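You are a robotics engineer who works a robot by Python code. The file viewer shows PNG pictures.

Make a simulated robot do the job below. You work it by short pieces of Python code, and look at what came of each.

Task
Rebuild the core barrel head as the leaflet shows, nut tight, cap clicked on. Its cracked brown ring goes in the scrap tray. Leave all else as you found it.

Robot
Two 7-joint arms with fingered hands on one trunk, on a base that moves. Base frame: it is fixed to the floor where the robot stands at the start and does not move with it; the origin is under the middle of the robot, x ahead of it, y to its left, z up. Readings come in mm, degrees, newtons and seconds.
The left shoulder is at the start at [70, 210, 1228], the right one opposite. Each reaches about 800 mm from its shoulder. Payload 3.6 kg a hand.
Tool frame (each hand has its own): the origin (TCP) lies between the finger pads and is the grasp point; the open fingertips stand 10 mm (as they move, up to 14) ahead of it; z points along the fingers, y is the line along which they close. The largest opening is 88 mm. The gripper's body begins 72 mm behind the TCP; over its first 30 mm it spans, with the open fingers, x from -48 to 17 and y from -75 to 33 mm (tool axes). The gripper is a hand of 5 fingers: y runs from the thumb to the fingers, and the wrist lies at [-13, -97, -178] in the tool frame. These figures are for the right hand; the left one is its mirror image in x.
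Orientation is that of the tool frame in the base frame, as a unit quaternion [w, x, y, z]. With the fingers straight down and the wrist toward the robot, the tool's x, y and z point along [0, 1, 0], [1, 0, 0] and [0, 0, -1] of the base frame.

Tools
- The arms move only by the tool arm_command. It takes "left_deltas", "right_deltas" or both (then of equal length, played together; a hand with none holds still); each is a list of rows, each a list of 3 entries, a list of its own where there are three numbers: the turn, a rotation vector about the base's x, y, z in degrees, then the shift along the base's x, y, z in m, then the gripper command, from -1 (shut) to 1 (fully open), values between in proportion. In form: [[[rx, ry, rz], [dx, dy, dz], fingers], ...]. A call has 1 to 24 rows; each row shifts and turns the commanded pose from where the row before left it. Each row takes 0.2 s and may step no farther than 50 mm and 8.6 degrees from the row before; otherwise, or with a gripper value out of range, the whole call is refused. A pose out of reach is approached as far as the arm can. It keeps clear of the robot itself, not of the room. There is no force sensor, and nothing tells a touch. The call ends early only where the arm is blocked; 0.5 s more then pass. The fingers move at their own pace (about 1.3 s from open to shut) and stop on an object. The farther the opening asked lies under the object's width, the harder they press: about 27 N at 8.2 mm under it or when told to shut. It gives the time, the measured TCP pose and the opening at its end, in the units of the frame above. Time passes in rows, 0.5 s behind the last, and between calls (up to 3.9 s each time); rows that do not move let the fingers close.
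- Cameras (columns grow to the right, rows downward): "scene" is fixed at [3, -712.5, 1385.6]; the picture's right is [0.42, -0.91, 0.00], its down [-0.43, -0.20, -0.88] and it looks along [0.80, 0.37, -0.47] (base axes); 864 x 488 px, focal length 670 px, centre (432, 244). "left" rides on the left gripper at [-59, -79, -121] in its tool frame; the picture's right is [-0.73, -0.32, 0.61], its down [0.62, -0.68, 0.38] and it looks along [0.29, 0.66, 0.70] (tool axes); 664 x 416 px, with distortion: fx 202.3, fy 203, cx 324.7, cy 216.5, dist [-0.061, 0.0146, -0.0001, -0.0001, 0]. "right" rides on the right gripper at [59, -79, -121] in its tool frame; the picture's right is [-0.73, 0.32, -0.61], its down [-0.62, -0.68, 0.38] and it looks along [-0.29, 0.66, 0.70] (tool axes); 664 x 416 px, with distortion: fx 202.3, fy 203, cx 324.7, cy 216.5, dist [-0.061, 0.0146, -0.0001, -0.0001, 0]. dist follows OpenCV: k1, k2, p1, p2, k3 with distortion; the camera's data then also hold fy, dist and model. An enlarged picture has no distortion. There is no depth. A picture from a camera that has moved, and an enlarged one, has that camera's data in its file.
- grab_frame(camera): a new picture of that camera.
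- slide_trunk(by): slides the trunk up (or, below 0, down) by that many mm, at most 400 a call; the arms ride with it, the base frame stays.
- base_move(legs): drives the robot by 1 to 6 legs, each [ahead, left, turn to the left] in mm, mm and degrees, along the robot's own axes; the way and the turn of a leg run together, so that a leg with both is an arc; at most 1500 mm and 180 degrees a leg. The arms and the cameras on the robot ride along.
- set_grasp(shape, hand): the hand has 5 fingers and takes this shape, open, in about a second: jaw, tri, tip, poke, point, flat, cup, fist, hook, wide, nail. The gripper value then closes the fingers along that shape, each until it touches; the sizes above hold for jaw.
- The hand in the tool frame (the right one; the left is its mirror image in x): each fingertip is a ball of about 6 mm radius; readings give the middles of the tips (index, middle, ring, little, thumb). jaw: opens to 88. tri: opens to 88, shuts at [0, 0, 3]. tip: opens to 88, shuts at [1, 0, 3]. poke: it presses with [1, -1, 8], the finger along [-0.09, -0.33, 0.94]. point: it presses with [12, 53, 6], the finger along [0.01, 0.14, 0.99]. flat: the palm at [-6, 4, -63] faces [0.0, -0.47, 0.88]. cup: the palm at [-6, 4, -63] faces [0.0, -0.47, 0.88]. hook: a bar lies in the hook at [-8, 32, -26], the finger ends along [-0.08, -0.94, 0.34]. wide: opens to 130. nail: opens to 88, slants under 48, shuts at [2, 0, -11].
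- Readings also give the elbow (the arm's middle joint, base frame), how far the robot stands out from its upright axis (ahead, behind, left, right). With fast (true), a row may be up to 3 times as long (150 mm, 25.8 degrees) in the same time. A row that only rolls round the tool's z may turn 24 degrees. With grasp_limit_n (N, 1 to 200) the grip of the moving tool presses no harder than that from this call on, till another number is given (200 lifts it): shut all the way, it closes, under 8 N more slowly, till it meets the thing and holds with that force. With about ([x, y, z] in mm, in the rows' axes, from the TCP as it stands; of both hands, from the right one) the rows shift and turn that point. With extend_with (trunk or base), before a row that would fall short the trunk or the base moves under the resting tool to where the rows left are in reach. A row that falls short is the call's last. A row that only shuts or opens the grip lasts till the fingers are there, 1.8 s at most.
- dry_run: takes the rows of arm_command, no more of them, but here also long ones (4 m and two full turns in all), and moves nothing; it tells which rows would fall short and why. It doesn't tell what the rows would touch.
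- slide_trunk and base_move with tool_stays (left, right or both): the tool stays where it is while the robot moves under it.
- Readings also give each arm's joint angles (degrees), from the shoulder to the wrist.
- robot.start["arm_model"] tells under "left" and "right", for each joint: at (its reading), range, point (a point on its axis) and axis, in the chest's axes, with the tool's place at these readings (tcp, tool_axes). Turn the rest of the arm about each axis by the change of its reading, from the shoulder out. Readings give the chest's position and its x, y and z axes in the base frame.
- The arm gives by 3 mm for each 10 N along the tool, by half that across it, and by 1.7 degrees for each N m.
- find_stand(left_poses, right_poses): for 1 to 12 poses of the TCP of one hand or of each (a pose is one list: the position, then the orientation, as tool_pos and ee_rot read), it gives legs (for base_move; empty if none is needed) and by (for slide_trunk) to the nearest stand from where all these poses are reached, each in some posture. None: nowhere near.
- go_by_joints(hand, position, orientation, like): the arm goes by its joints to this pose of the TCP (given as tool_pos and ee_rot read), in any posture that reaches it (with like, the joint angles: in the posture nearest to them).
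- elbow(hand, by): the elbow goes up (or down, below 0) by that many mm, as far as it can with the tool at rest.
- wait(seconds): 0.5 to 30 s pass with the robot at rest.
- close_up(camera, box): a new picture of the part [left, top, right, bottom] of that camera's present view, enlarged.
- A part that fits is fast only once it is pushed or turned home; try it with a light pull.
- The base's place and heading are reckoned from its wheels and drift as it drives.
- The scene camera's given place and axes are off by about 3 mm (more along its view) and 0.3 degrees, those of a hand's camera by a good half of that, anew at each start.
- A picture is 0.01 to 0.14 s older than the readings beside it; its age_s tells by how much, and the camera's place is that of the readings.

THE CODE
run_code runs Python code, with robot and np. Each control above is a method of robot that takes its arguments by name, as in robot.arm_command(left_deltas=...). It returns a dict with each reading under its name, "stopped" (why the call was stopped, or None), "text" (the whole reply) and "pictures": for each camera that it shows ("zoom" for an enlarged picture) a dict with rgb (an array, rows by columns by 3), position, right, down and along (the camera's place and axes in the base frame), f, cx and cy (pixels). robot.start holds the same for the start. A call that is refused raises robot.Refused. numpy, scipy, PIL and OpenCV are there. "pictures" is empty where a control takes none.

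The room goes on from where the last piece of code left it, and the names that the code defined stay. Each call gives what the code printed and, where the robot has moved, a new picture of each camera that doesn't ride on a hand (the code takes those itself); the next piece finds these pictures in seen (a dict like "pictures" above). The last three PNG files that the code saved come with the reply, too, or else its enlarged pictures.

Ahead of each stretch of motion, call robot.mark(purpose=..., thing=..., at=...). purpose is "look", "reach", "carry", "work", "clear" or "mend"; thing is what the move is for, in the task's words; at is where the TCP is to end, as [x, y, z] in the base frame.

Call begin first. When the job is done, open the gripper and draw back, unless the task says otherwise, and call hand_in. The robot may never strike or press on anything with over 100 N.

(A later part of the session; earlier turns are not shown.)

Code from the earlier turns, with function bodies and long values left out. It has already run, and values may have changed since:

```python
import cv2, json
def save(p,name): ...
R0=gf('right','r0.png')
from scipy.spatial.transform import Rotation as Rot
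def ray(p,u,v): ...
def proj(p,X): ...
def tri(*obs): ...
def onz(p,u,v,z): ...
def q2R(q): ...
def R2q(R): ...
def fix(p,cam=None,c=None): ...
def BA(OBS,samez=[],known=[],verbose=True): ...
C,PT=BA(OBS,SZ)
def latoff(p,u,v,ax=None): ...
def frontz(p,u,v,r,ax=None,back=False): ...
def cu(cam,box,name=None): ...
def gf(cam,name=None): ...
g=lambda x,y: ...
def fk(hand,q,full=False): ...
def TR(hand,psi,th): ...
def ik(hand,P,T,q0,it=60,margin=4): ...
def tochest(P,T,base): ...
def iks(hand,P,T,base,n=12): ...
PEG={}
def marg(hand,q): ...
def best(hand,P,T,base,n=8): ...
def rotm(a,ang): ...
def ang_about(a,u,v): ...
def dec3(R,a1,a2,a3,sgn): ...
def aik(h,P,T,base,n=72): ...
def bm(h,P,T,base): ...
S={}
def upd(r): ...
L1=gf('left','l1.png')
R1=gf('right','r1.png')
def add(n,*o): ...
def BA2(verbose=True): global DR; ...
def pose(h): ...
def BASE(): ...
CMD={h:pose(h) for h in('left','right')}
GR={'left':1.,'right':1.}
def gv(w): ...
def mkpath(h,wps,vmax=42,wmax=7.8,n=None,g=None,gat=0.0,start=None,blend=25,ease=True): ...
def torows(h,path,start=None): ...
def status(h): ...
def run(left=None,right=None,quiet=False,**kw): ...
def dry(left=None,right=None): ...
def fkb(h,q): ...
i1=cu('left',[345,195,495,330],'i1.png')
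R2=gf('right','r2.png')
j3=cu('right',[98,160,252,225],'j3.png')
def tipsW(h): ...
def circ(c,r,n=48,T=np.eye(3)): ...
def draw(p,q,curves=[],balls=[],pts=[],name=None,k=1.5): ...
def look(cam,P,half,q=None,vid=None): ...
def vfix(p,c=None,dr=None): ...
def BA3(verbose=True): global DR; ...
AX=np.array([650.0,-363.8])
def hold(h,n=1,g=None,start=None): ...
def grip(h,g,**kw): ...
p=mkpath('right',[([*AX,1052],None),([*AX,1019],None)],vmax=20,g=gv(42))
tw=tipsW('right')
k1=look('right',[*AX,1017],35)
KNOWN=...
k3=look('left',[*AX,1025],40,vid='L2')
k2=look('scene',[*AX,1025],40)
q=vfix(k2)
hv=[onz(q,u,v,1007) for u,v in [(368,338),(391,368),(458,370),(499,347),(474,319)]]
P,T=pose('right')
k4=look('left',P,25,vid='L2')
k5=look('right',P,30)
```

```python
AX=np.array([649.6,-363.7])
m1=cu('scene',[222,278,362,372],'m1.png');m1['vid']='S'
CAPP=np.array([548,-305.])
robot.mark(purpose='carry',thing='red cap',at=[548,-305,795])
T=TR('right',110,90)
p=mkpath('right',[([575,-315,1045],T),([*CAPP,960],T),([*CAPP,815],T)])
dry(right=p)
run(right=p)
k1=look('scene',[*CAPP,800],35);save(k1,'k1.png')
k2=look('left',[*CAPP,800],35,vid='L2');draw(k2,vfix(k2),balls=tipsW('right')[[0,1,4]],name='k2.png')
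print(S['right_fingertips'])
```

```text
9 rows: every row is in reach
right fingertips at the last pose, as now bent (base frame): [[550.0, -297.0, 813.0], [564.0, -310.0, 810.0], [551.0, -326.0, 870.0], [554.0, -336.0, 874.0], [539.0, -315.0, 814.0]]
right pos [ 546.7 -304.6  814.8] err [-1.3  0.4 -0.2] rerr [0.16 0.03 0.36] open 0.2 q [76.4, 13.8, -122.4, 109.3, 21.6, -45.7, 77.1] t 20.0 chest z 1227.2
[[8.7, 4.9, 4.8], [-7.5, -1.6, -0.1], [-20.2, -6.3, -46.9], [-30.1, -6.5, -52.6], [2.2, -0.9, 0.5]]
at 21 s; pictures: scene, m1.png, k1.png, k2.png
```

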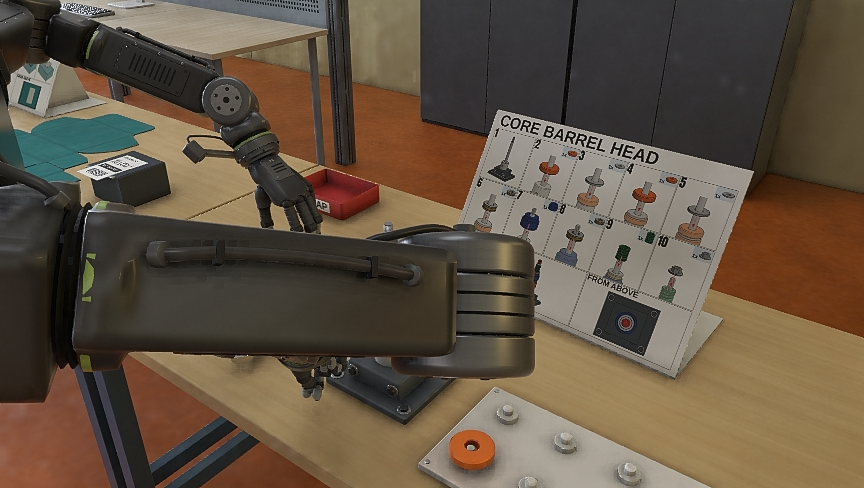

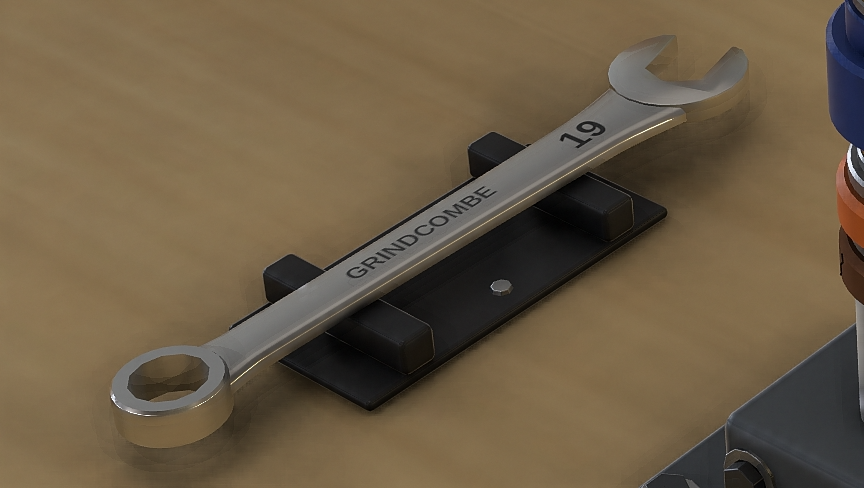

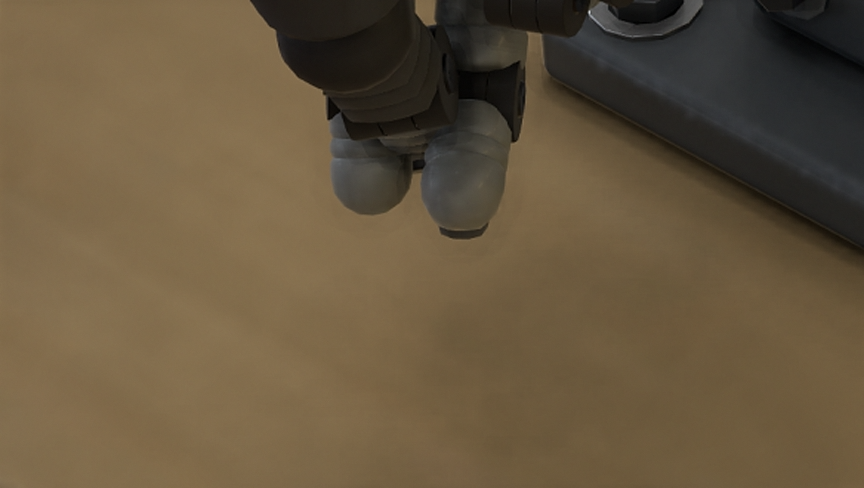

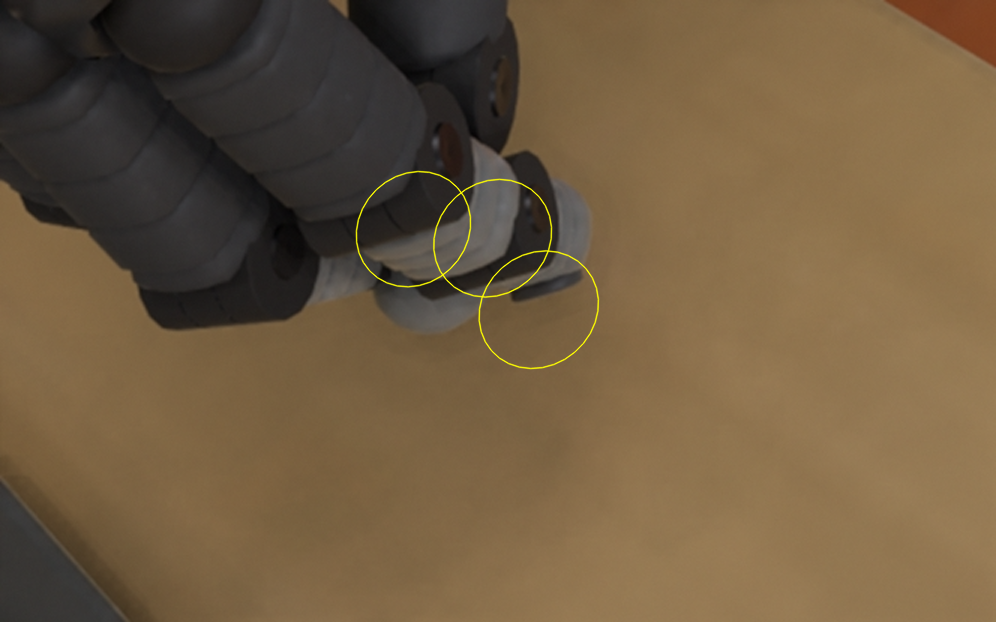

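```python
La=gf('left','la.png');Ra=gf('right','ra.png');Sa=gf('scene')
def reds(p):
    a=p['rgb'].astype(int);m=((a[...,0]>80)&(a[...,0]>2.3*a[...,1])&(a[...,2]>0.75*a[...,1])).astype(np.uint8)
    n,l,s,c=cv2.connectedComponentsWithStats(m);return [(c[i].round(),int(s[i,4])) for i in range(1,n) if s[i,4]>6]
for p in (La,Ra,Sa):print(reds(p))
```

```text
[(array([ 97., 169.]), 281)]
[(array([363.,  45.]), 668), (array([441., 172.]), 15), (array([463., 176.]), 20)]
[(array([342., 190.]), 1244), (array([626., 323.]), 27)]
at 21 s; pictures: la.png, ra.png
```

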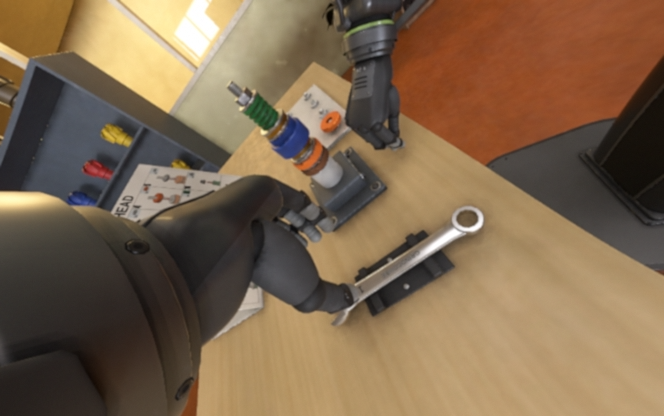

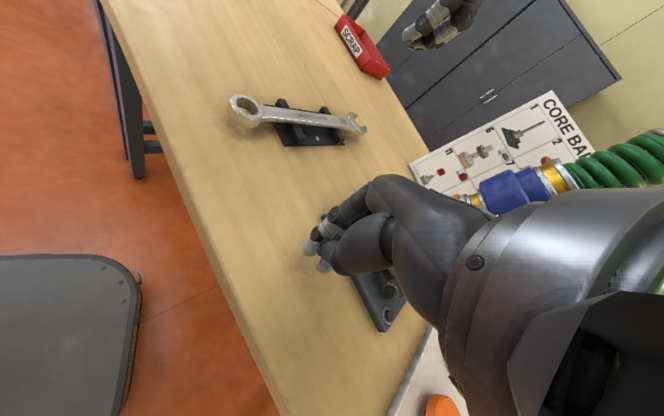

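```python
P,T=pose('right')
k1=look('left',P+[0,0,35],60,vid='L2');save(k1,'k1.png')
k2=cu('scene',[250,335,390,415]);save(k2,'k2.png')
k3=cu('right',[285,170,420,290]);save(k3,'k3.png')
print(reds(k1),reds(k2),reds(k3))
```

```text
[] [] [(array([647.,   5.]), 119), (array([635.,  11.]), 136), (array([610.,  20.]), 16)]
at 21 s; pictures: k1.png, k2.png, k3.png
```

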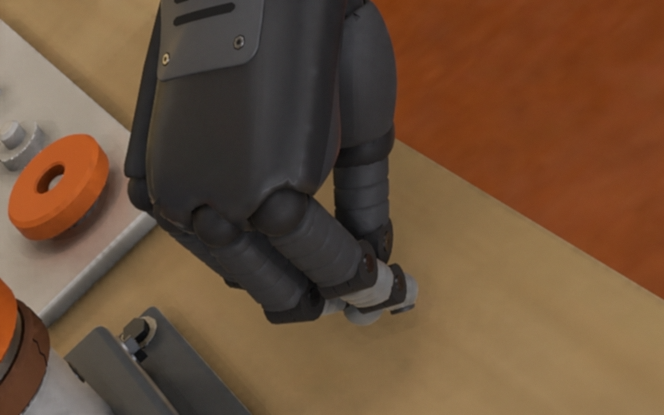

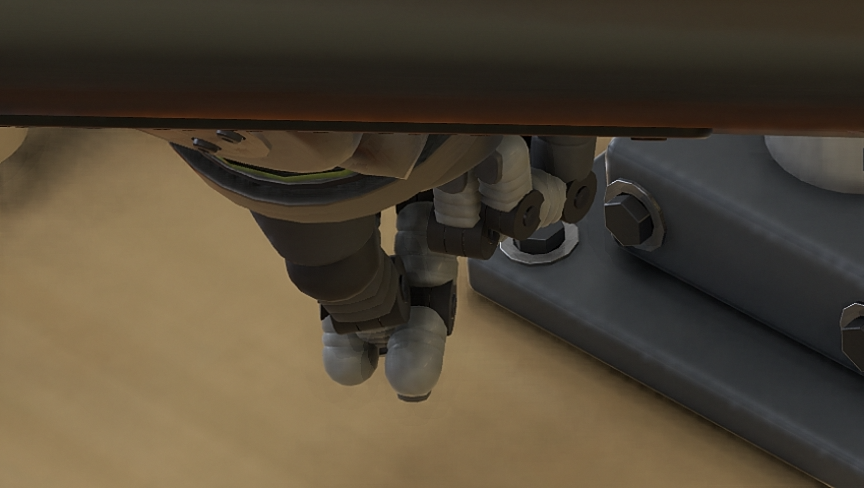

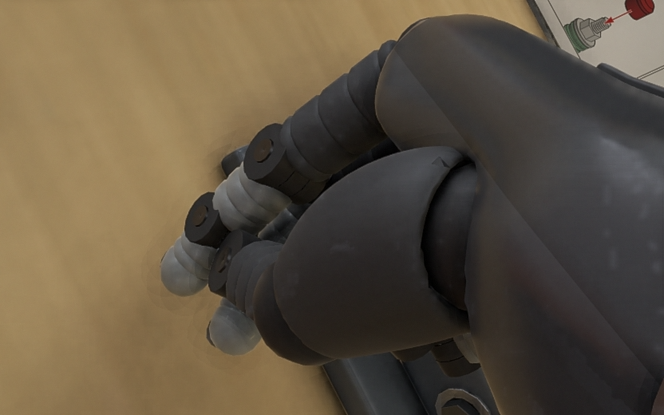

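```python
def scan(cam,tw_,th_,W,H):
    out=[]
    for y in range(0,H-10,th_):
        for x in range(0,W-10,tw_):
            p=cu(cam,[x,y,min(W,x+tw_),min(H,y+th_)])
            for c,a in reds(p):
                if a>25:
                    q=vfix(p);o,d=ray(q,*c);out.append(((x,y),c.tolist(),a,onz(q,*c,792).round().tolist() if d[2]<0 else None))
    return out
for cam,a in [('left',(166,104,664,416)),('right',(166,104,664,416)),('scene',(216,122,864,488))]:
    print(cam);[print('  ',o) for o in scan(cam,*a)]
k1=cu('left',[200,50,420,190],'k1.png');k2=cu('left',[380,0,664,260],'k2.png');k3=cu('right',[0,150,330,416],'k3.png')
```

```text
left
   ((0, 104), [375.0, 263.0], 5099, None)
right
   ((332, 0), [129.0, 185.0], 10454, [1188.0, 71.0, 792.0])
   ((332, 0), [116.0, 110.0], 33, [1312.0, 185.0, 792.0])
   ((332, 0), [76.0, 196.0], 210, [1036.0, 26.0, 792.0])
   ((332, 104), [552.0, 213.0], 31, [1991.0, -556.0, 792.0])
   ((332, 104), [429.0, 274.0], 62, [1128.0, -397.0, 792.0])
   ((332, 104), [433.0, 270.0], 54, [1145.0, -399.0, 792.0])
   ((332, 104), [521.0, 290.0], 170, [1412.0, -508.0, 792.0])
scene
   ((216, 122), [413.0, 197.0], 104, [1220.0, 138.0, 792.0])
   ((216, 122), [505.0, 273.0], 19844, [1150.0, 31.0, 792.0])
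   ((216, 122), [369.0, 217.0], 121, [1183.0, 143.0, 792.0])
   ((216, 122), [414.0, 353.0], 37, [1043.0, 18.0, 792.0])
   ((216, 122), [432.0, 359.0], 29, [1041.0, 6.0, 792.0])
   ((432, 122), [451.0, 234.0], 47, [1400.0, -351.0, 792.0])
   ((432, 122), [632.0, 288.0], 51, [1371.0, -461.0, 792.0])
   ((432, 122), [829.0, 348.0], 55, [1340.0, -572.0, 792.0])
   ((432, 122), [214.0, 383.0], 39, [1161.0, -300.0, 792.0])
   ((432, 122), [378.0, 439.0], 39, [1138.0, -394.0, 792.0])
   ((648, 122), [181.0, 413.0], 70, [1311.0, -682.0, 792.0])
   ((432, 244), [553.0, 16.0], 42, [1111.0, -488.0, 792.0])
   ((432, 244), [746.0, 82.0], 53, [1089.0, -581.0, 792.0])
   ((432, 244), [781.0, 319.0], 150, [911.0, -631.0, 792.0])
   ((432, 244), [775.0, 315.0], 420, [913.0, -628.0, 792.0])
   ((648, 244), [92.0, 160.0], 62, [1061.0, -674.0, 792.0])
at 21 s; pictures: k1.png, k2.png, k3.png
```

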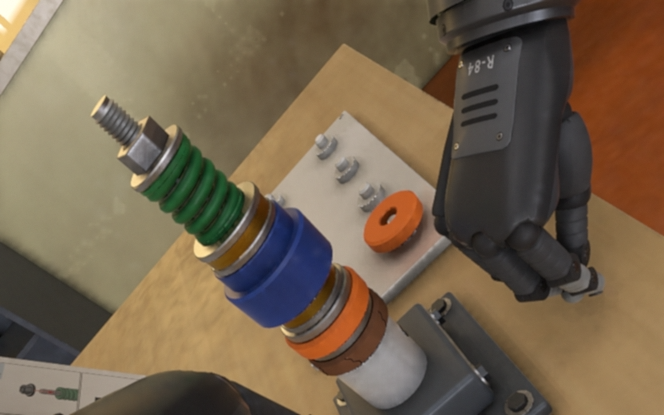

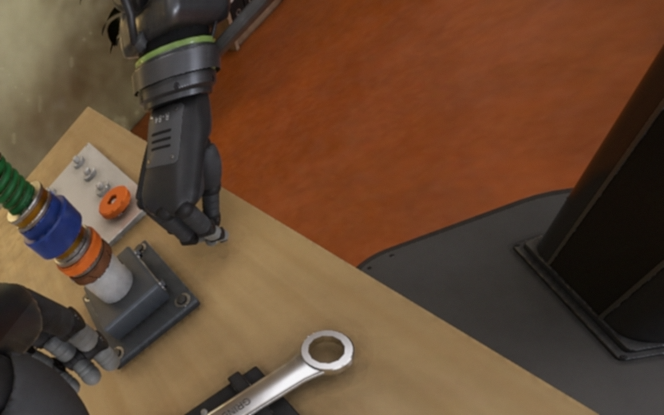

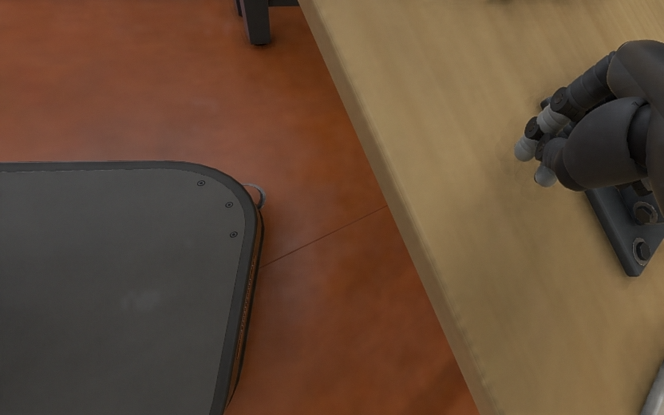

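```python
robot.mark(purpose='mend',thing='red cap',at=[560,-470,1090])
T=TR('right',95,90)
run(right=mkpath('right',[([545,-330,930],None),([560,-470,1090],T)],g=gv(50)))
Ra=gf('right','ra.png');La=gf('left','la.png')
for cam,a in [('left',(166,104,664,416)),('right',(166,104,664,416)),('scene',(216,122,864,488))]:
    print(cam);[print('  ',o) for o in scan(cam,*a) if o[3] is None or o[3][0]<900]
```

```text
right pos [ 560.2 -469.8 1090.4] err [0.2 0.2 0.4] rerr [0.16 0.01 0.11] open 50.2 q [121.1, 39.6, -117.3, 121.9, 78.2, -44.8, 50.7] t 23.4 chest z 1227.2
left
   ((0, 104), [376.0, 264.0], 4847, None)
right
   ((332, 208), [58.0, 103.0], 142, [896.0, -650.0, 792.0])
scene
at 23 s; pictures: scene, ra.png, la.png
```

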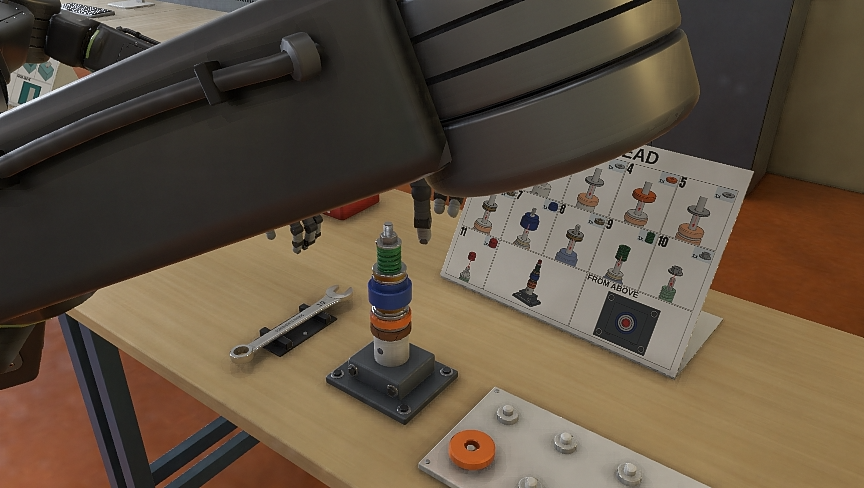

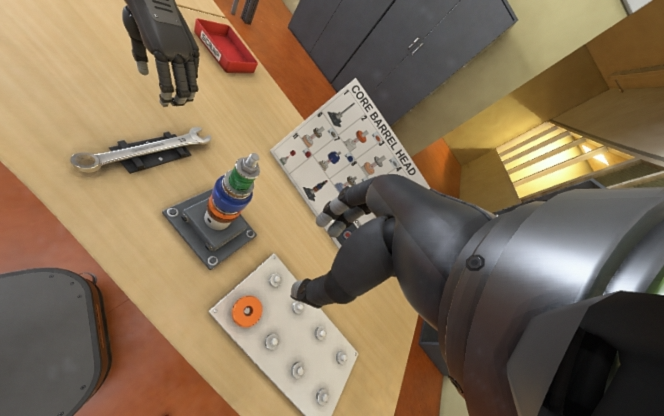

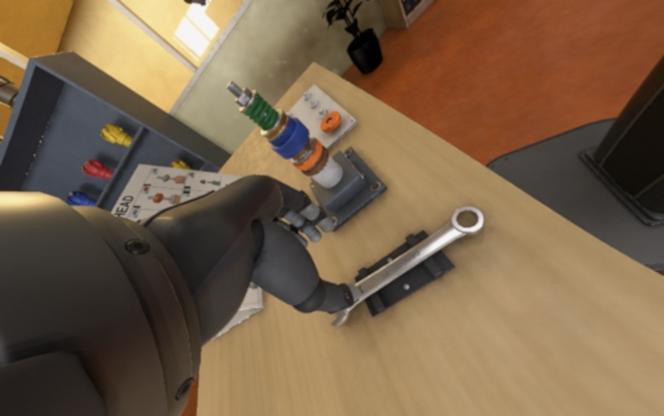

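```python
def reds(p):
    a=cv2.GaussianBlur(np.ascontiguousarray(p['rgb']),(0,0),1.2).astype(float);m=((a[...,0]>28)&(a[...,0]>2.1*a[...,1])&(a[...,2]>0.72*a[...,1])).astype(np.uint8)
    n,l,s,c=cv2.connectedComponentsWithStats(m);return [(c[i].round(),int(s[i,4])) for i in range(1,n) if s[i,4]>6]
def scan(cam,tw_,th_,W,H):
    out=[]
    for y in range(0,H-10,th_):
        for x in range(0,W-10,tw_):
            p=cu(cam,[x,y,min(W,x+tw_),min(H,y+th_)])
            for c,a in reds(p):
                if a>25:
                    q=vfix(p);o,d=ray(q,*c)
                    if d[2]<0: out.append(((x,y),c.tolist(),a,onz(q,*c,792).round().tolist(),onz(q,*c,10).round().tolist()))
    return out
for cam,a in [('left',(166,104,664,416)),('right',(166,104,664,416)),('scene',(216,122,864,488))]:
    print(cam);[print('  ',o) for o in scan(cam,*a) if o[3][0]<900]
k1=cu('left',[340,0,664,200],'k1.png');k2=cu('right',[0,170,300,416],'k2.png');k3=cu('right',[150,110,330,290],'k3.png')
```

```text
left
right
   ((332, 208), [59.0, 104.0], 135, [896.0, -651.0, 792.0], [1677.0, -1084.0, 10.0])
scene
at 23 s; pictures: k1.png, k2.png, k3.png
```

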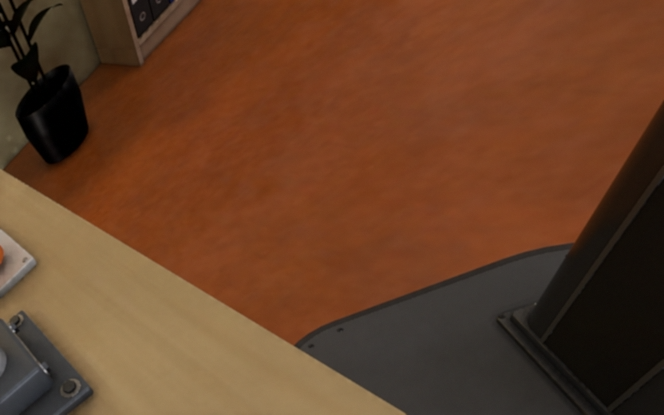

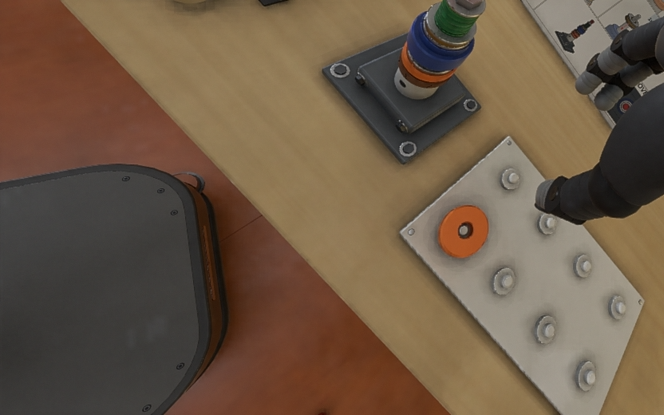

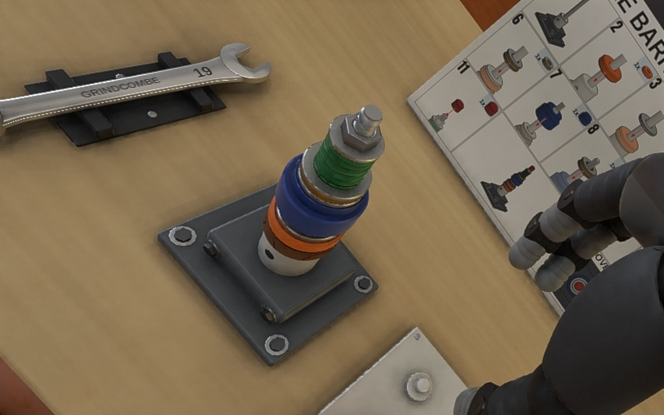

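```python
k1=cu('right',[120,380,200,416],'k1.png')
q=vfix(Ra);print(onz(q,157,414,10))
La['vid']='L2';print(proj(vfix(La),onz(q,157,414,10)))
for pic in (R1,R0,L1,R2): print(proj(vfix(pic),onz(q,157,414,10)))
```

```text
[ 241.98 -651.25   10.  ]
[[443.81 177.25]]
[[163.59 311.17]]
[[204.35 355.54]]
[[603.64 332.47]]
[[110.39 465.08]]
at 23 s; pictures: k1.png
```

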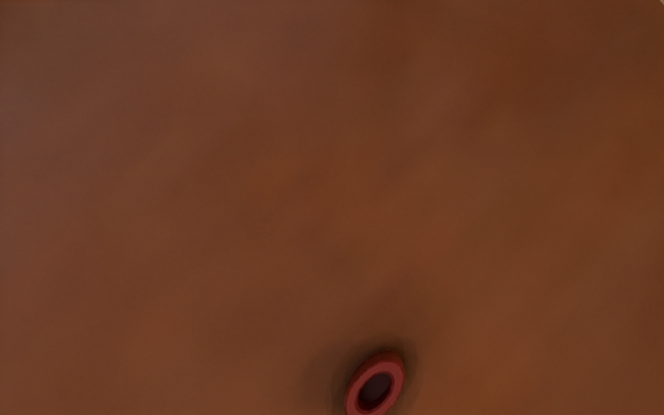

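```python
CAPFLOOR=onz(vfix(k1),375,388,18);print(CAPFLOOR)
V=vfix
print('O',tri((V(m1),443,219),(V(j3),391,196),(V(i1),256,214)))
print('9',tri((V(m1),594,127),(V(j3),521,177)))
rc=tri((V(m1),168,378),(V(j3),93,235),(V(i1),471,73));print('ring',rc)
rc=rc[0]
print('ring r',latoff(m1,112,385,rc[:2]))
def frontz(p,u,v,r,ax=None,back=False):
    ax=AX if ax is None else ax
    o,d=ray(vfix(p),u,v);a=d[:2]@d[:2];b=2*(o[:2]-ax)@d[:2];c=(o[:2]-ax)@(o[:2]-ax)-r*r
    t=(-b+(1 if back else -1)*np.sqrt(b*b-4*a*c))/(2*a);return round(float(o[2]+t*d[2]),1)
def latoff(p,u,v,ax=None):
    ax=AX if ax is None else ax
    o,d=ray(vfix(p),u,v);n=np.array([-d[1],d[0]]);n/=np.linalg.norm(n)
    t=((ax-o[:2])@d[:2])/(d[:2]@d[:2])
    return round(float((o[:2]-ax)@n),2), round(float(o[2]+t*d[2]),1)
print('ring r',latoff(m1,112,385,rc[:2]),latoff(m1,231,385,rc[:2]),[frontz(m1,165,v,15.3,rc[:2]) for v in (416,448)])
print('jaw tips',tri((V(m1),676,37),(V(j3),607,138)),tri((V(m1),738,47),(V(j3),632,167)))
print('bars',tri((V(m1),404,349),(V(j3),303,275)),tri((V(m1),432,326),(V(j3),331,268)),tri((V(m1),606,216),(V(j3),494,238)),tri((V(m1),632,197),(V(j3),516,234)))
print('edges',[onz(V(j3),u,v,802.5) for u,v in [(200,207),(200,238),(350,188),(350,216),(470,169),(470,198)]])
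print('edges',[onz(V(i1),u,v,802.5) for u,v in [(372,113),(390,141),(250,192),(268,220)]])
n1=cu('left',[448,200,490,240],'n1.png');n1['vid']='L2'
```

```text
[ 241.7  -690.92   18.  ]
O (array([ 681.26, -177.96,  803.72]), [1.21, 2.18, 3.3])
9 (array([ 742.31, -190.04,  803.52]), [0.58, 0.58])
ring (array([ 586.18, -158.15,  805.61]), [0.13, 0.15, 0.03])
ring r (17.2, 805.1)
ring r (14.56, 807.1) (-15.8, 799.7) [804.6, 794.1]
jaw tips (array([ 799.97, -183.07,  801.49]), [0.07, 0.07]) (array([ 801.36, -204.96,  802.94]), [0.27, 0.27])
bars (array([ 637.43, -196.22,  793.35]), [0.23, 0.23]) (array([ 647.48, -198.42,  795.29]), [0.41, 0.41]) (array([ 715.29, -211.87,  794.45]), [0.2, 0.2]) (array([ 725.18, -214.6 ,  795.93]), [0.21, 0.21])
edges [array([ 620.04, -157.52,  802.5 ]), array([ 613.52, -170.33,  802.5 ]), array([ 671.44, -168.16,  802.5 ]), array([ 664.27, -180.89,  802.5 ]), array([ 722.8 , -176.65,  802.5 ]), array([ 713.94, -191.02,  802.5 ])]
edges [array([ 617.84, -173.53,  802.5 ]), array([ 622.36, -161.41,  802.5 ]), array([ 673.71, -185.12,  802.5 ]), array([ 676.56, -171.75,  802.5 ])]
at 23 s; pictures: n1.png
```

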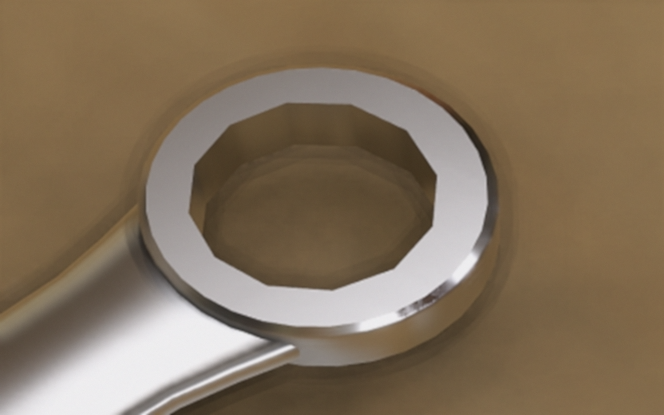

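```python
REF0=cu('scene',[364,214,412,262],'ref0.png')
REFL=look('left',[*AX,1005],25,vid='L2')
hv=[onz(V(n1),u,v,805.5) for u,v in [(286,102),(353,104),(409,132),(436,175),(434,223),(397,267),(333,290),(268,285),(217,257),(190,211),(195,165),(230,126)]]
hv=np.array(hv);c=hv.mean(0);print(c,np.hypot(*(hv-c)[:,:2].T),np.degrees(np.arctan2((hv-c)[:,1],(hv-c)[:,0]))%30)
SP0=np.array([586.2,-158.2]);spaz=-11.2;u=np.array([np.cos(np.radians(spaz)),np.sin(np.radians(spaz))])
G=SP0+106*u;print(G)
CMD['left']=(CMD['left'][0]+[1.2,1.8,0],CMD['left'][1])
TL=TR('left',180+spaz,90)
robot.mark(purpose='reach',thing='spanner',at=[*G,800.5])
run(left=mkpath('left',[([*G,835],TL),([*G,801],TL)],vmax=30,g=gv(32)))
print(S['left_fingertips']);tw=tipsW('left');print(tw)
k1=look('left',[*G,800],45);draw(k1,vfix(k1),balls=tw,name='k1.png')
k2=look('scene',[*G,800],45);draw(k2,vfix(k2),balls=tw,name='k2.png')
k3=look('right',[*G,800],45);draw(k3,vfix(k3),balls=tw,name='k3.png')
```

```text
[ 585.33 -158.11  805.5 ] [11.14 11.   10.86 10.74 10.91 11.06 11.07 11.   10.89 10.87 11.   10.99] [19.99 19.11 17.96 18.86 20.18 19.91 18.88 19.52 20.08 18.13 19.   19.72]
[ 690.18 -178.79]
left pos [ 690.1 -175.6  803.8] err [-0.08  3.19  2.8 ] rerr [-0.08  0.35  0.18] open 31.4 q [76.8, 66.7, -121.3, 101.3, 118.5, -20.5, -63.7] t 25.2 chest z 1226.9
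[[-5.0, 21.7, 2.7], [9.6, 22.1, 2.3], [23.1, 21.8, -0.3], [36.0, 23.9, -10.7], [0.1, -21.9, 3.0]]
[[ 681.03 -195.95  801.18]
 [ 695.28 -199.13  801.5 ]
 [ 708.61 -201.41  804.02]
 [ 720.93 -205.93  814.35]
 [ 694.37 -154.13  800.74]]
at 25 s; pictures: scene, k1.png, k2.png, k3.png
```

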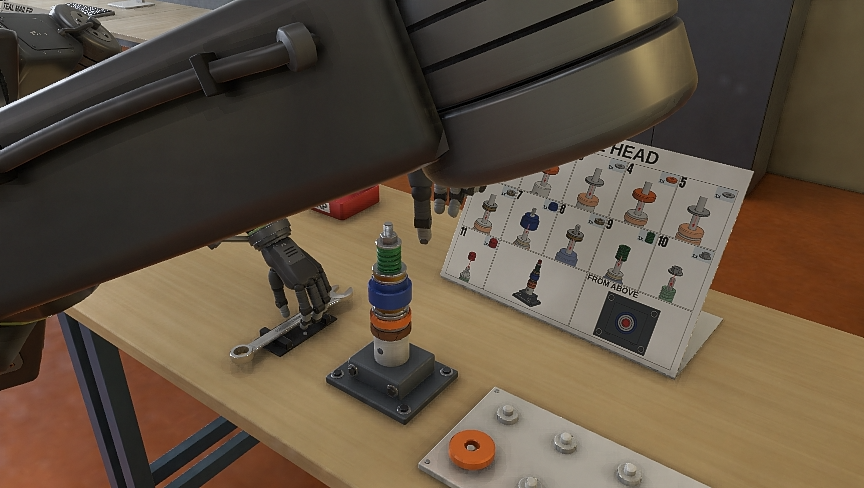

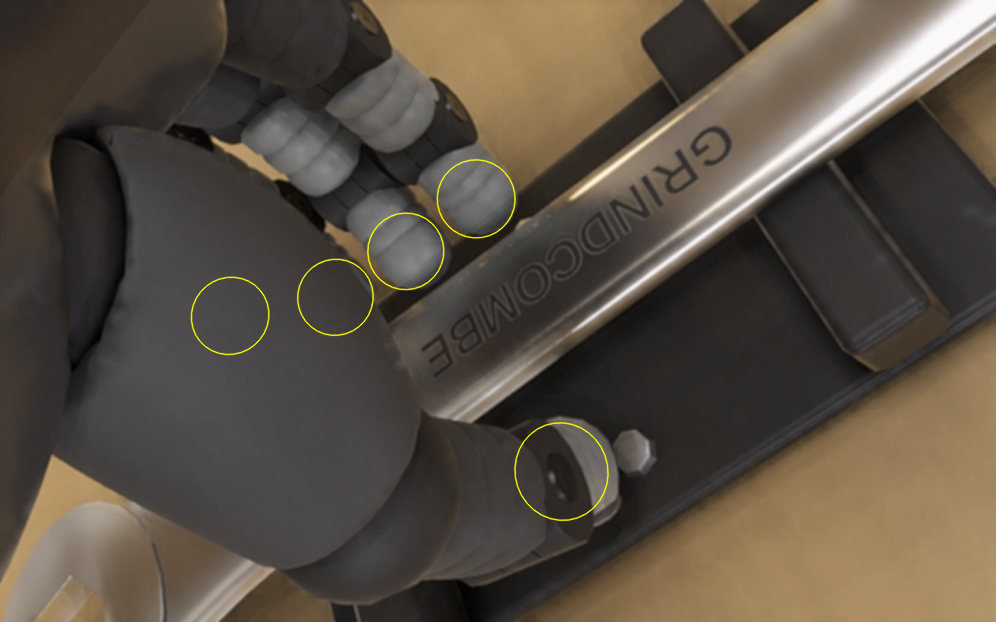

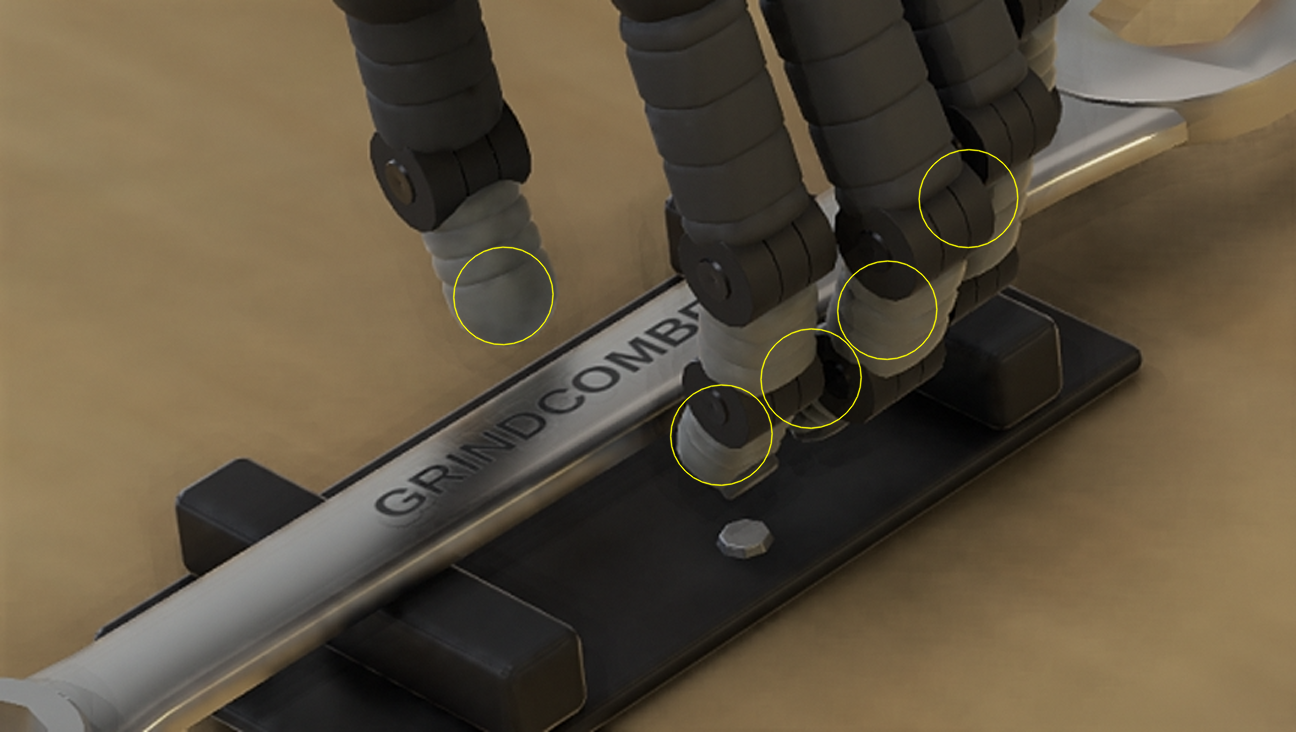

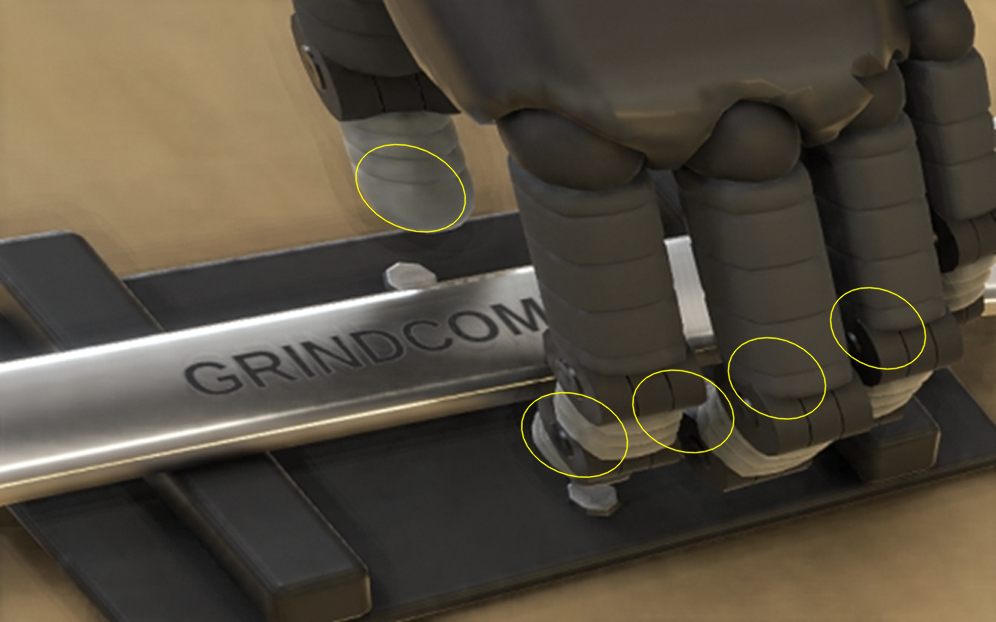

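```python
def sync(h,k=1.0,kr=None):
    P,T=pose(h);Pc,Tc=CMD[h];kr=k if kr is None else kr
    CMD[h]=(Pc+k*(P-Pc),Rot.from_rotvec(kr*Rot.from_matrix(T@Tc.T).as_rotvec()).as_matrix()@Tc)
def az(a): return np.array([np.cos(np.radians(a)),np.sin(np.radians(a)),0])
for psi in range(94,275,20):
    P=np.r_[AX,1004]+100*az(psi);Q,m,e=aik('left',P,TR('left',psi,90),BASE())
    print(psi,P.round(),(Q[m.argmax()].round(),int(m.max())) if len(m) else None)
sync('left',0.9,0.7)
run(left=mkpath('left',[([*G,801],TL)],g=gv(24)))
grip('left',-1,grasp_limit_n=25)
tw=tipsW('left');print(tw)
k1=look('left',[*G,800],60);draw(k1,vfix(k1),balls=tw,name='k1.png')
k2=cu('scene',[222,278,362,372],'k2.png')
```

```text
94 [ 643. -264. 1004.] (array([ 114.,   38., -133.,   98.,  147.,  -70., -111.]), 10)
114 [ 609. -272. 1004.] (array([ 111.,   47., -126.,  110.,  -42.,   57.,   95.]), 21)
134 [ 580. -292. 1004.] (array([ 103.,   52., -115.,  120.,  -60.,   47.,  128.]), 24)
154 [ 560. -320. 1004.] (array([ 104.,   50., -116.,  127.,   95.,  -36.,  -11.]), 16)
174 [ 550. -353. 1004.] (array([ 103.,   43., -114.,  130., -114.,   40., -144.]), 13)
194 [ 553. -388. 1004.] (array([ 100.,   35., -110.,  128., -127.,   54., -113.]), 15)
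214 [ 567. -420. 1004.] (array([ 111.,   21., -120.,  122., -127.,   57.,  -85.]), 21)
234 [ 591. -445. 1004.] (array([ 116.,   10., -125.,  113.,   62.,  -61.,  112.]), 20)
254 [ 622. -460. 1004.] (array([ 119.,    1., -130.,  101., -104.,   63.,  -59.]), 16)
274 [ 657. -463. 1004.] (array([ 117.,   -4., -134.,   88.,   89.,  -68.,  126.]), 12)
left pos [ 689.5 -180.4  799.7] err [-0.68 -1.61 -1.3 ] rerr [-0.21  0.25 -0.28] open 25.7 q [76.1, 65.9, -120.8, 100.7, 118.9, -20.6, -64.3] t 25.9 chest z 1226.9
left pos [ 689.  -179.1  799.7] err [-1.18 -0.31 -1.3 ] rerr [ 0.03  0.34 -0.28] open 5.8 q [76.0, 65.9, -120.8, 100.7, 118.9, -20.5, -64.2] t 27.6 chest z 1226.9
[[-0.4, 8.4, 3.5], [8.5, 4.5, 0.6], [23.7, 5.9, -0.5], [35.8, 6.8, -9.8], [-0.3, 1.6, -1.7]]
[[ 686.92 -187.25  796.21]
 [ 696.43 -185.2   799.05]
 [ 711.05 -189.6   800.06]
 [ 722.79 -192.89  809.29]
 [ 688.4  -180.61  801.4 ]]
at 28 s; pictures: scene, k1.png, k2.png
```

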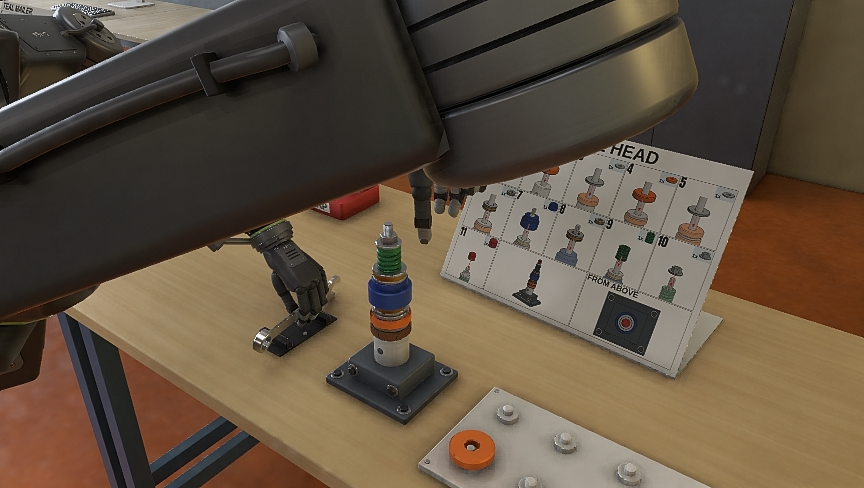

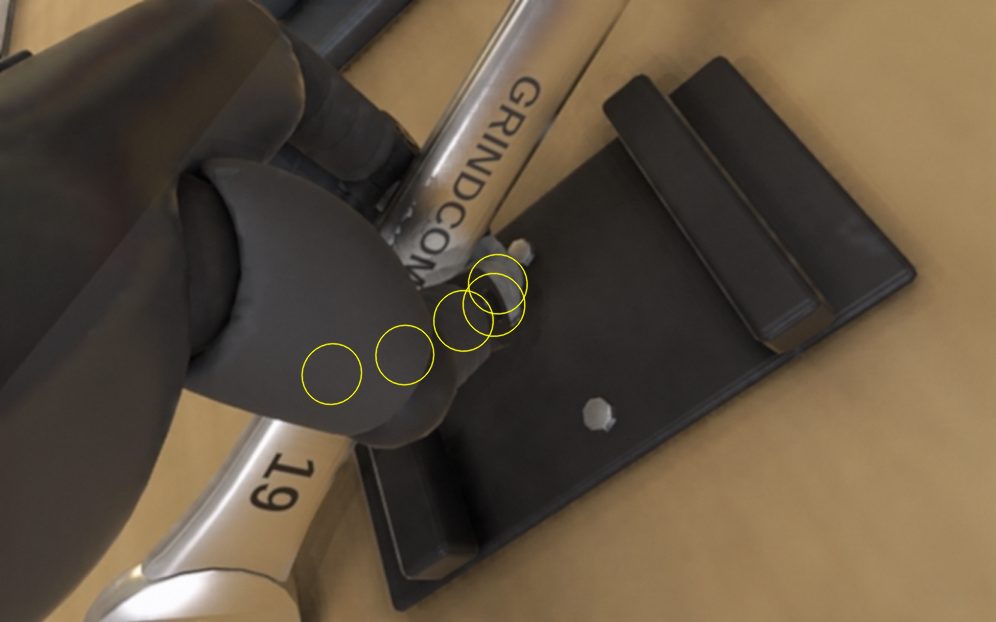

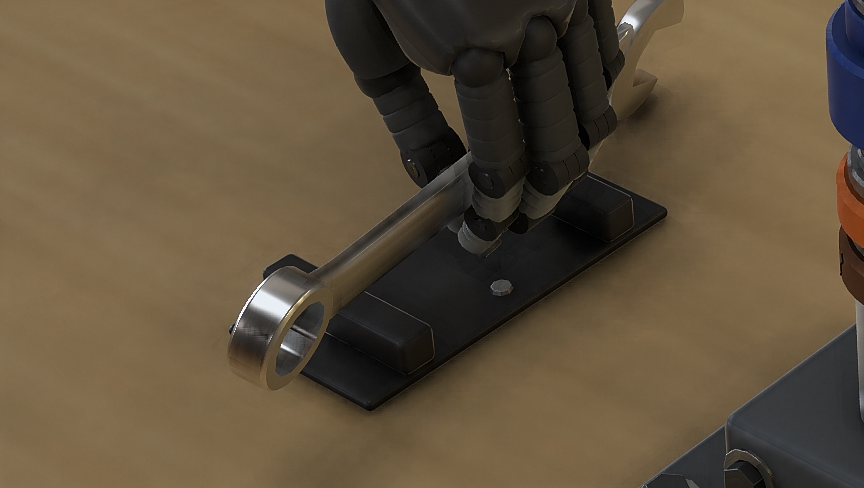

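```python
k1=look('right',[*G,805],125);save(k1,'k1.png')
k2=look('scene',[*G,805],35);save(k2,'k2.png')
k3=gf('left','k3.png')
```

```text
at 28 s; pictures: k1.png, k2.png, k3.png
```

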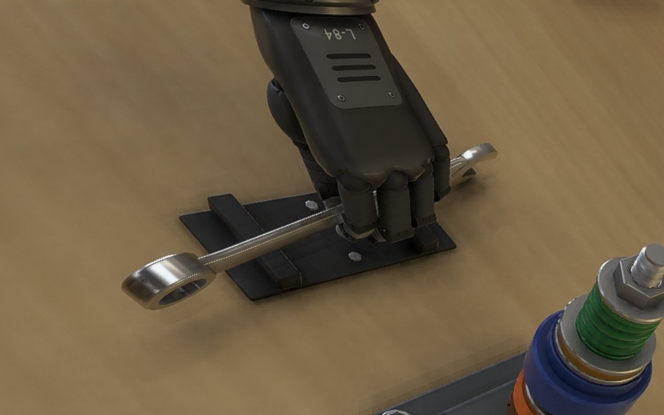

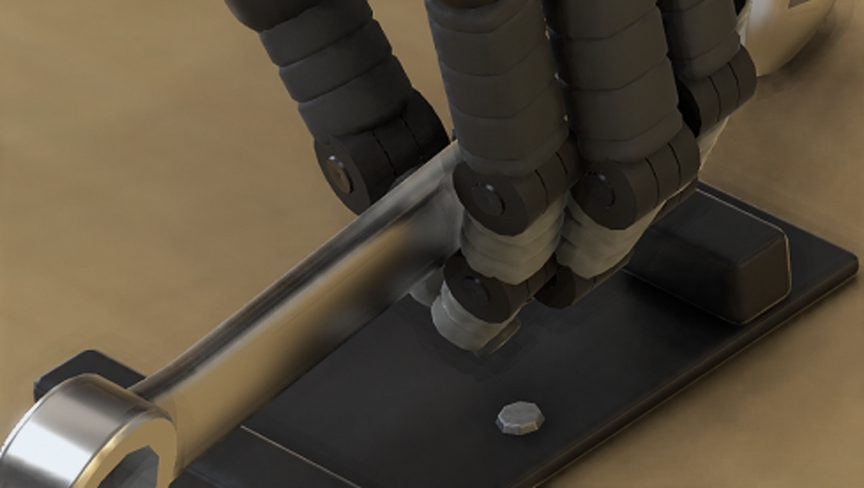

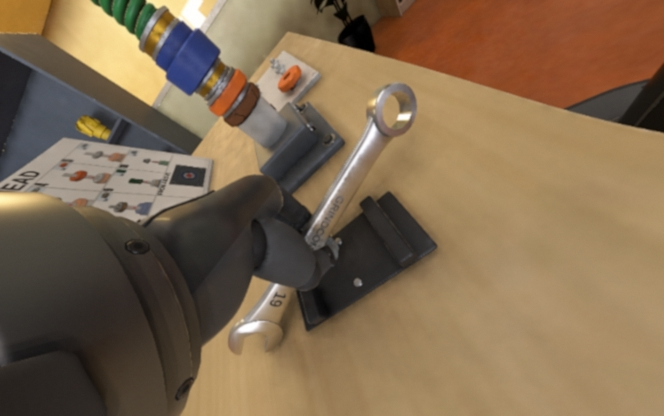

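```python
ks=cu('scene',[222,268,362,372]);kl=cu('left',[220,75,430,365],'kl.png');save(ks,'ks.png')
print(tri((V(k1),168,281),(V(k3),392,110)))
print(tri((V(k1),472,162),(V(k3),256,333)))
```

```text
(array([ 588.09, -197.56,  834.81]), [0.55, 0.55])
(array([ 785.14, -180.57,  804.45]), [2.58, 2.58])
at 28 s; pictures: kl.png, ks.png
```

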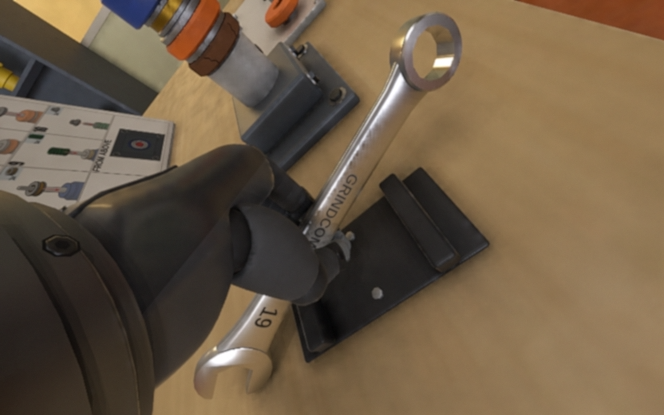

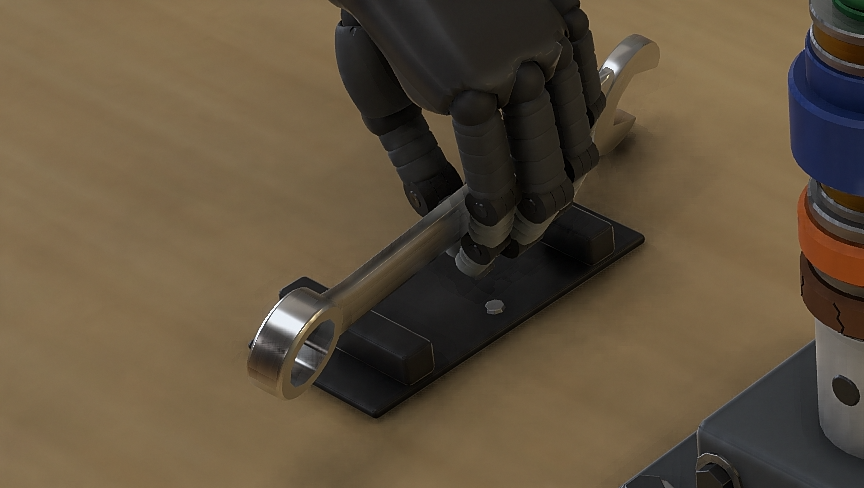

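```python
robot.mark(purpose='mend',thing='spanner',at=[690,-174,800])
P0,T0=CMD['left']
p=mkpath('left',[([G[0],G[1]+5,801],TR('left',180+spaz-10,90))],n=3)
p+=[(p[-1][0],p[-1][1],gv(w)) for w in (4,7,10,13,16,19,22,26,30,34,38)]
run(left=p);print(S['left_fingertips'])
ks=cu('scene',[222,278,362,372],'ks.png');kl=look('left',[*G,800],115);save(kl,'kl.png');kr=look('right',[*G,800],115);save(kr,'kr.png')
```

```text
left pos [ 688.5 -175.3  801.2] err [-1.68 -1.51  0.2 ] rerr [-0.09  0.13 -0.23] open 37.5 q [72.3, 65.7, -114.8, 97.5, 123.7, -29.6, -77.7] t 32.0 chest z 1226.9
[[-4.9, 24.1, 3.2], [8.7, 25.1, 3.3], [23.1, 25.0, -0.8], [36.1, 26.6, -9.8], [1.0, -26.6, 2.7]]
at 32 s; pictures: scene, ks.png, kl.png, kr.png
```

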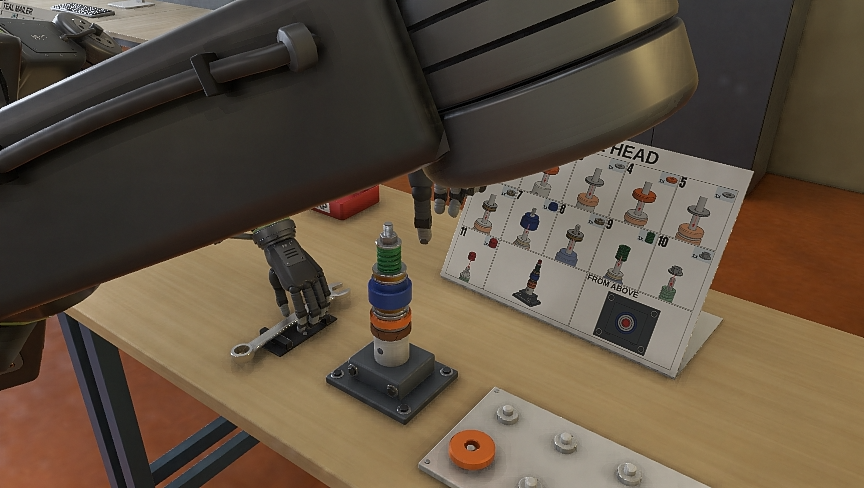

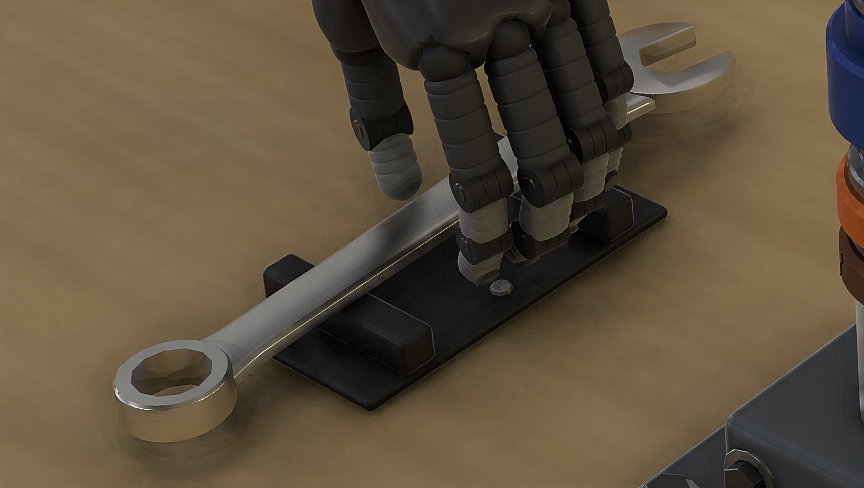

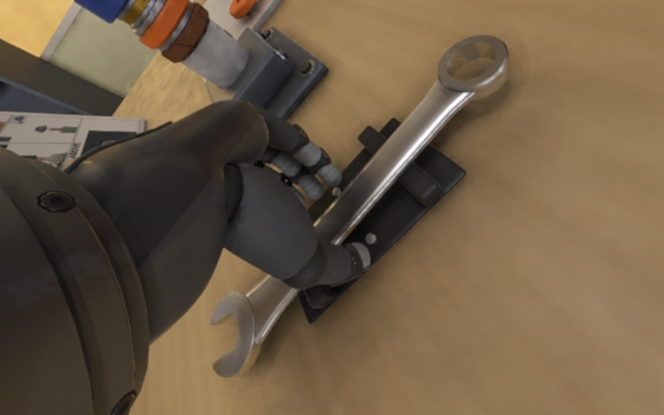

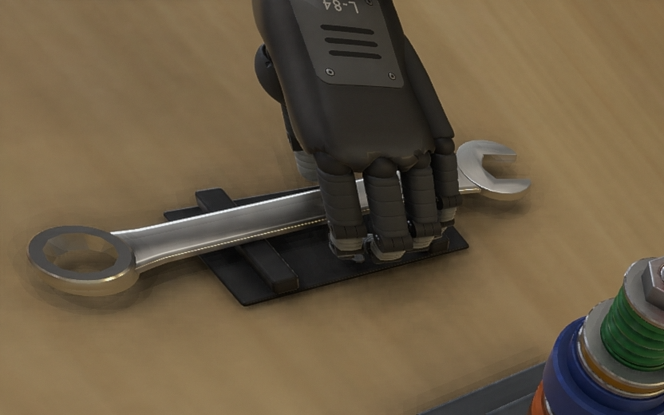

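```python
rc=tri((V(ks),173,373),(V(kl),473,60),(V(kr),80,251));print(rc)
print([onz(V(ks),u,v,803.5) for u,v in [(694,27),(732,52),(641,49),(676,73)]],[onz(V(kr),u,v,803.5) for u,v in [(516,153),(531,181),(483,154),(494,177)]])
print('shank',[onz(V(kl),u,v,800) for u,v in [(400,133),(426,150),(346,197),(369,213)]],[onz(V(ks),u,v,800) for u,v in [(300,280),(322,322),(400,211),(420,255)]])
```

```text
(array([ 589.37, -155.78,  804.81]), [0.97, 1.39, 0.76])
[array([ 804.92, -186.86,  803.5 ]), array([ 797.44, -205.51,  803.5 ]), array([ 786.44, -178.98,  803.5 ]), array([ 779.33, -196.38,  803.5 ])] [array([ 806.6 , -185.42,  803.5 ]), array([ 797.72, -206.18,  803.5 ]), array([ 786.82, -178.25,  803.5 ]), array([ 779.08, -194.45,  803.5 ])]
shank [array([ 634.07, -169.66,  800.  ]), array([ 636.35, -151.06,  800.  ]), array([ 679.32, -175.19,  800.  ]), array([ 678.09, -157.26,  800.  ])] [array([ 644.09, -156.47,  800.  ]), array([ 630.7 , -174.38,  800.  ]), array([ 684.58, -161.32,  800.  ]), array([ 668.99, -179.75,  800.  ])]
at 32 s; pictures: none, as the robot has not moved
```

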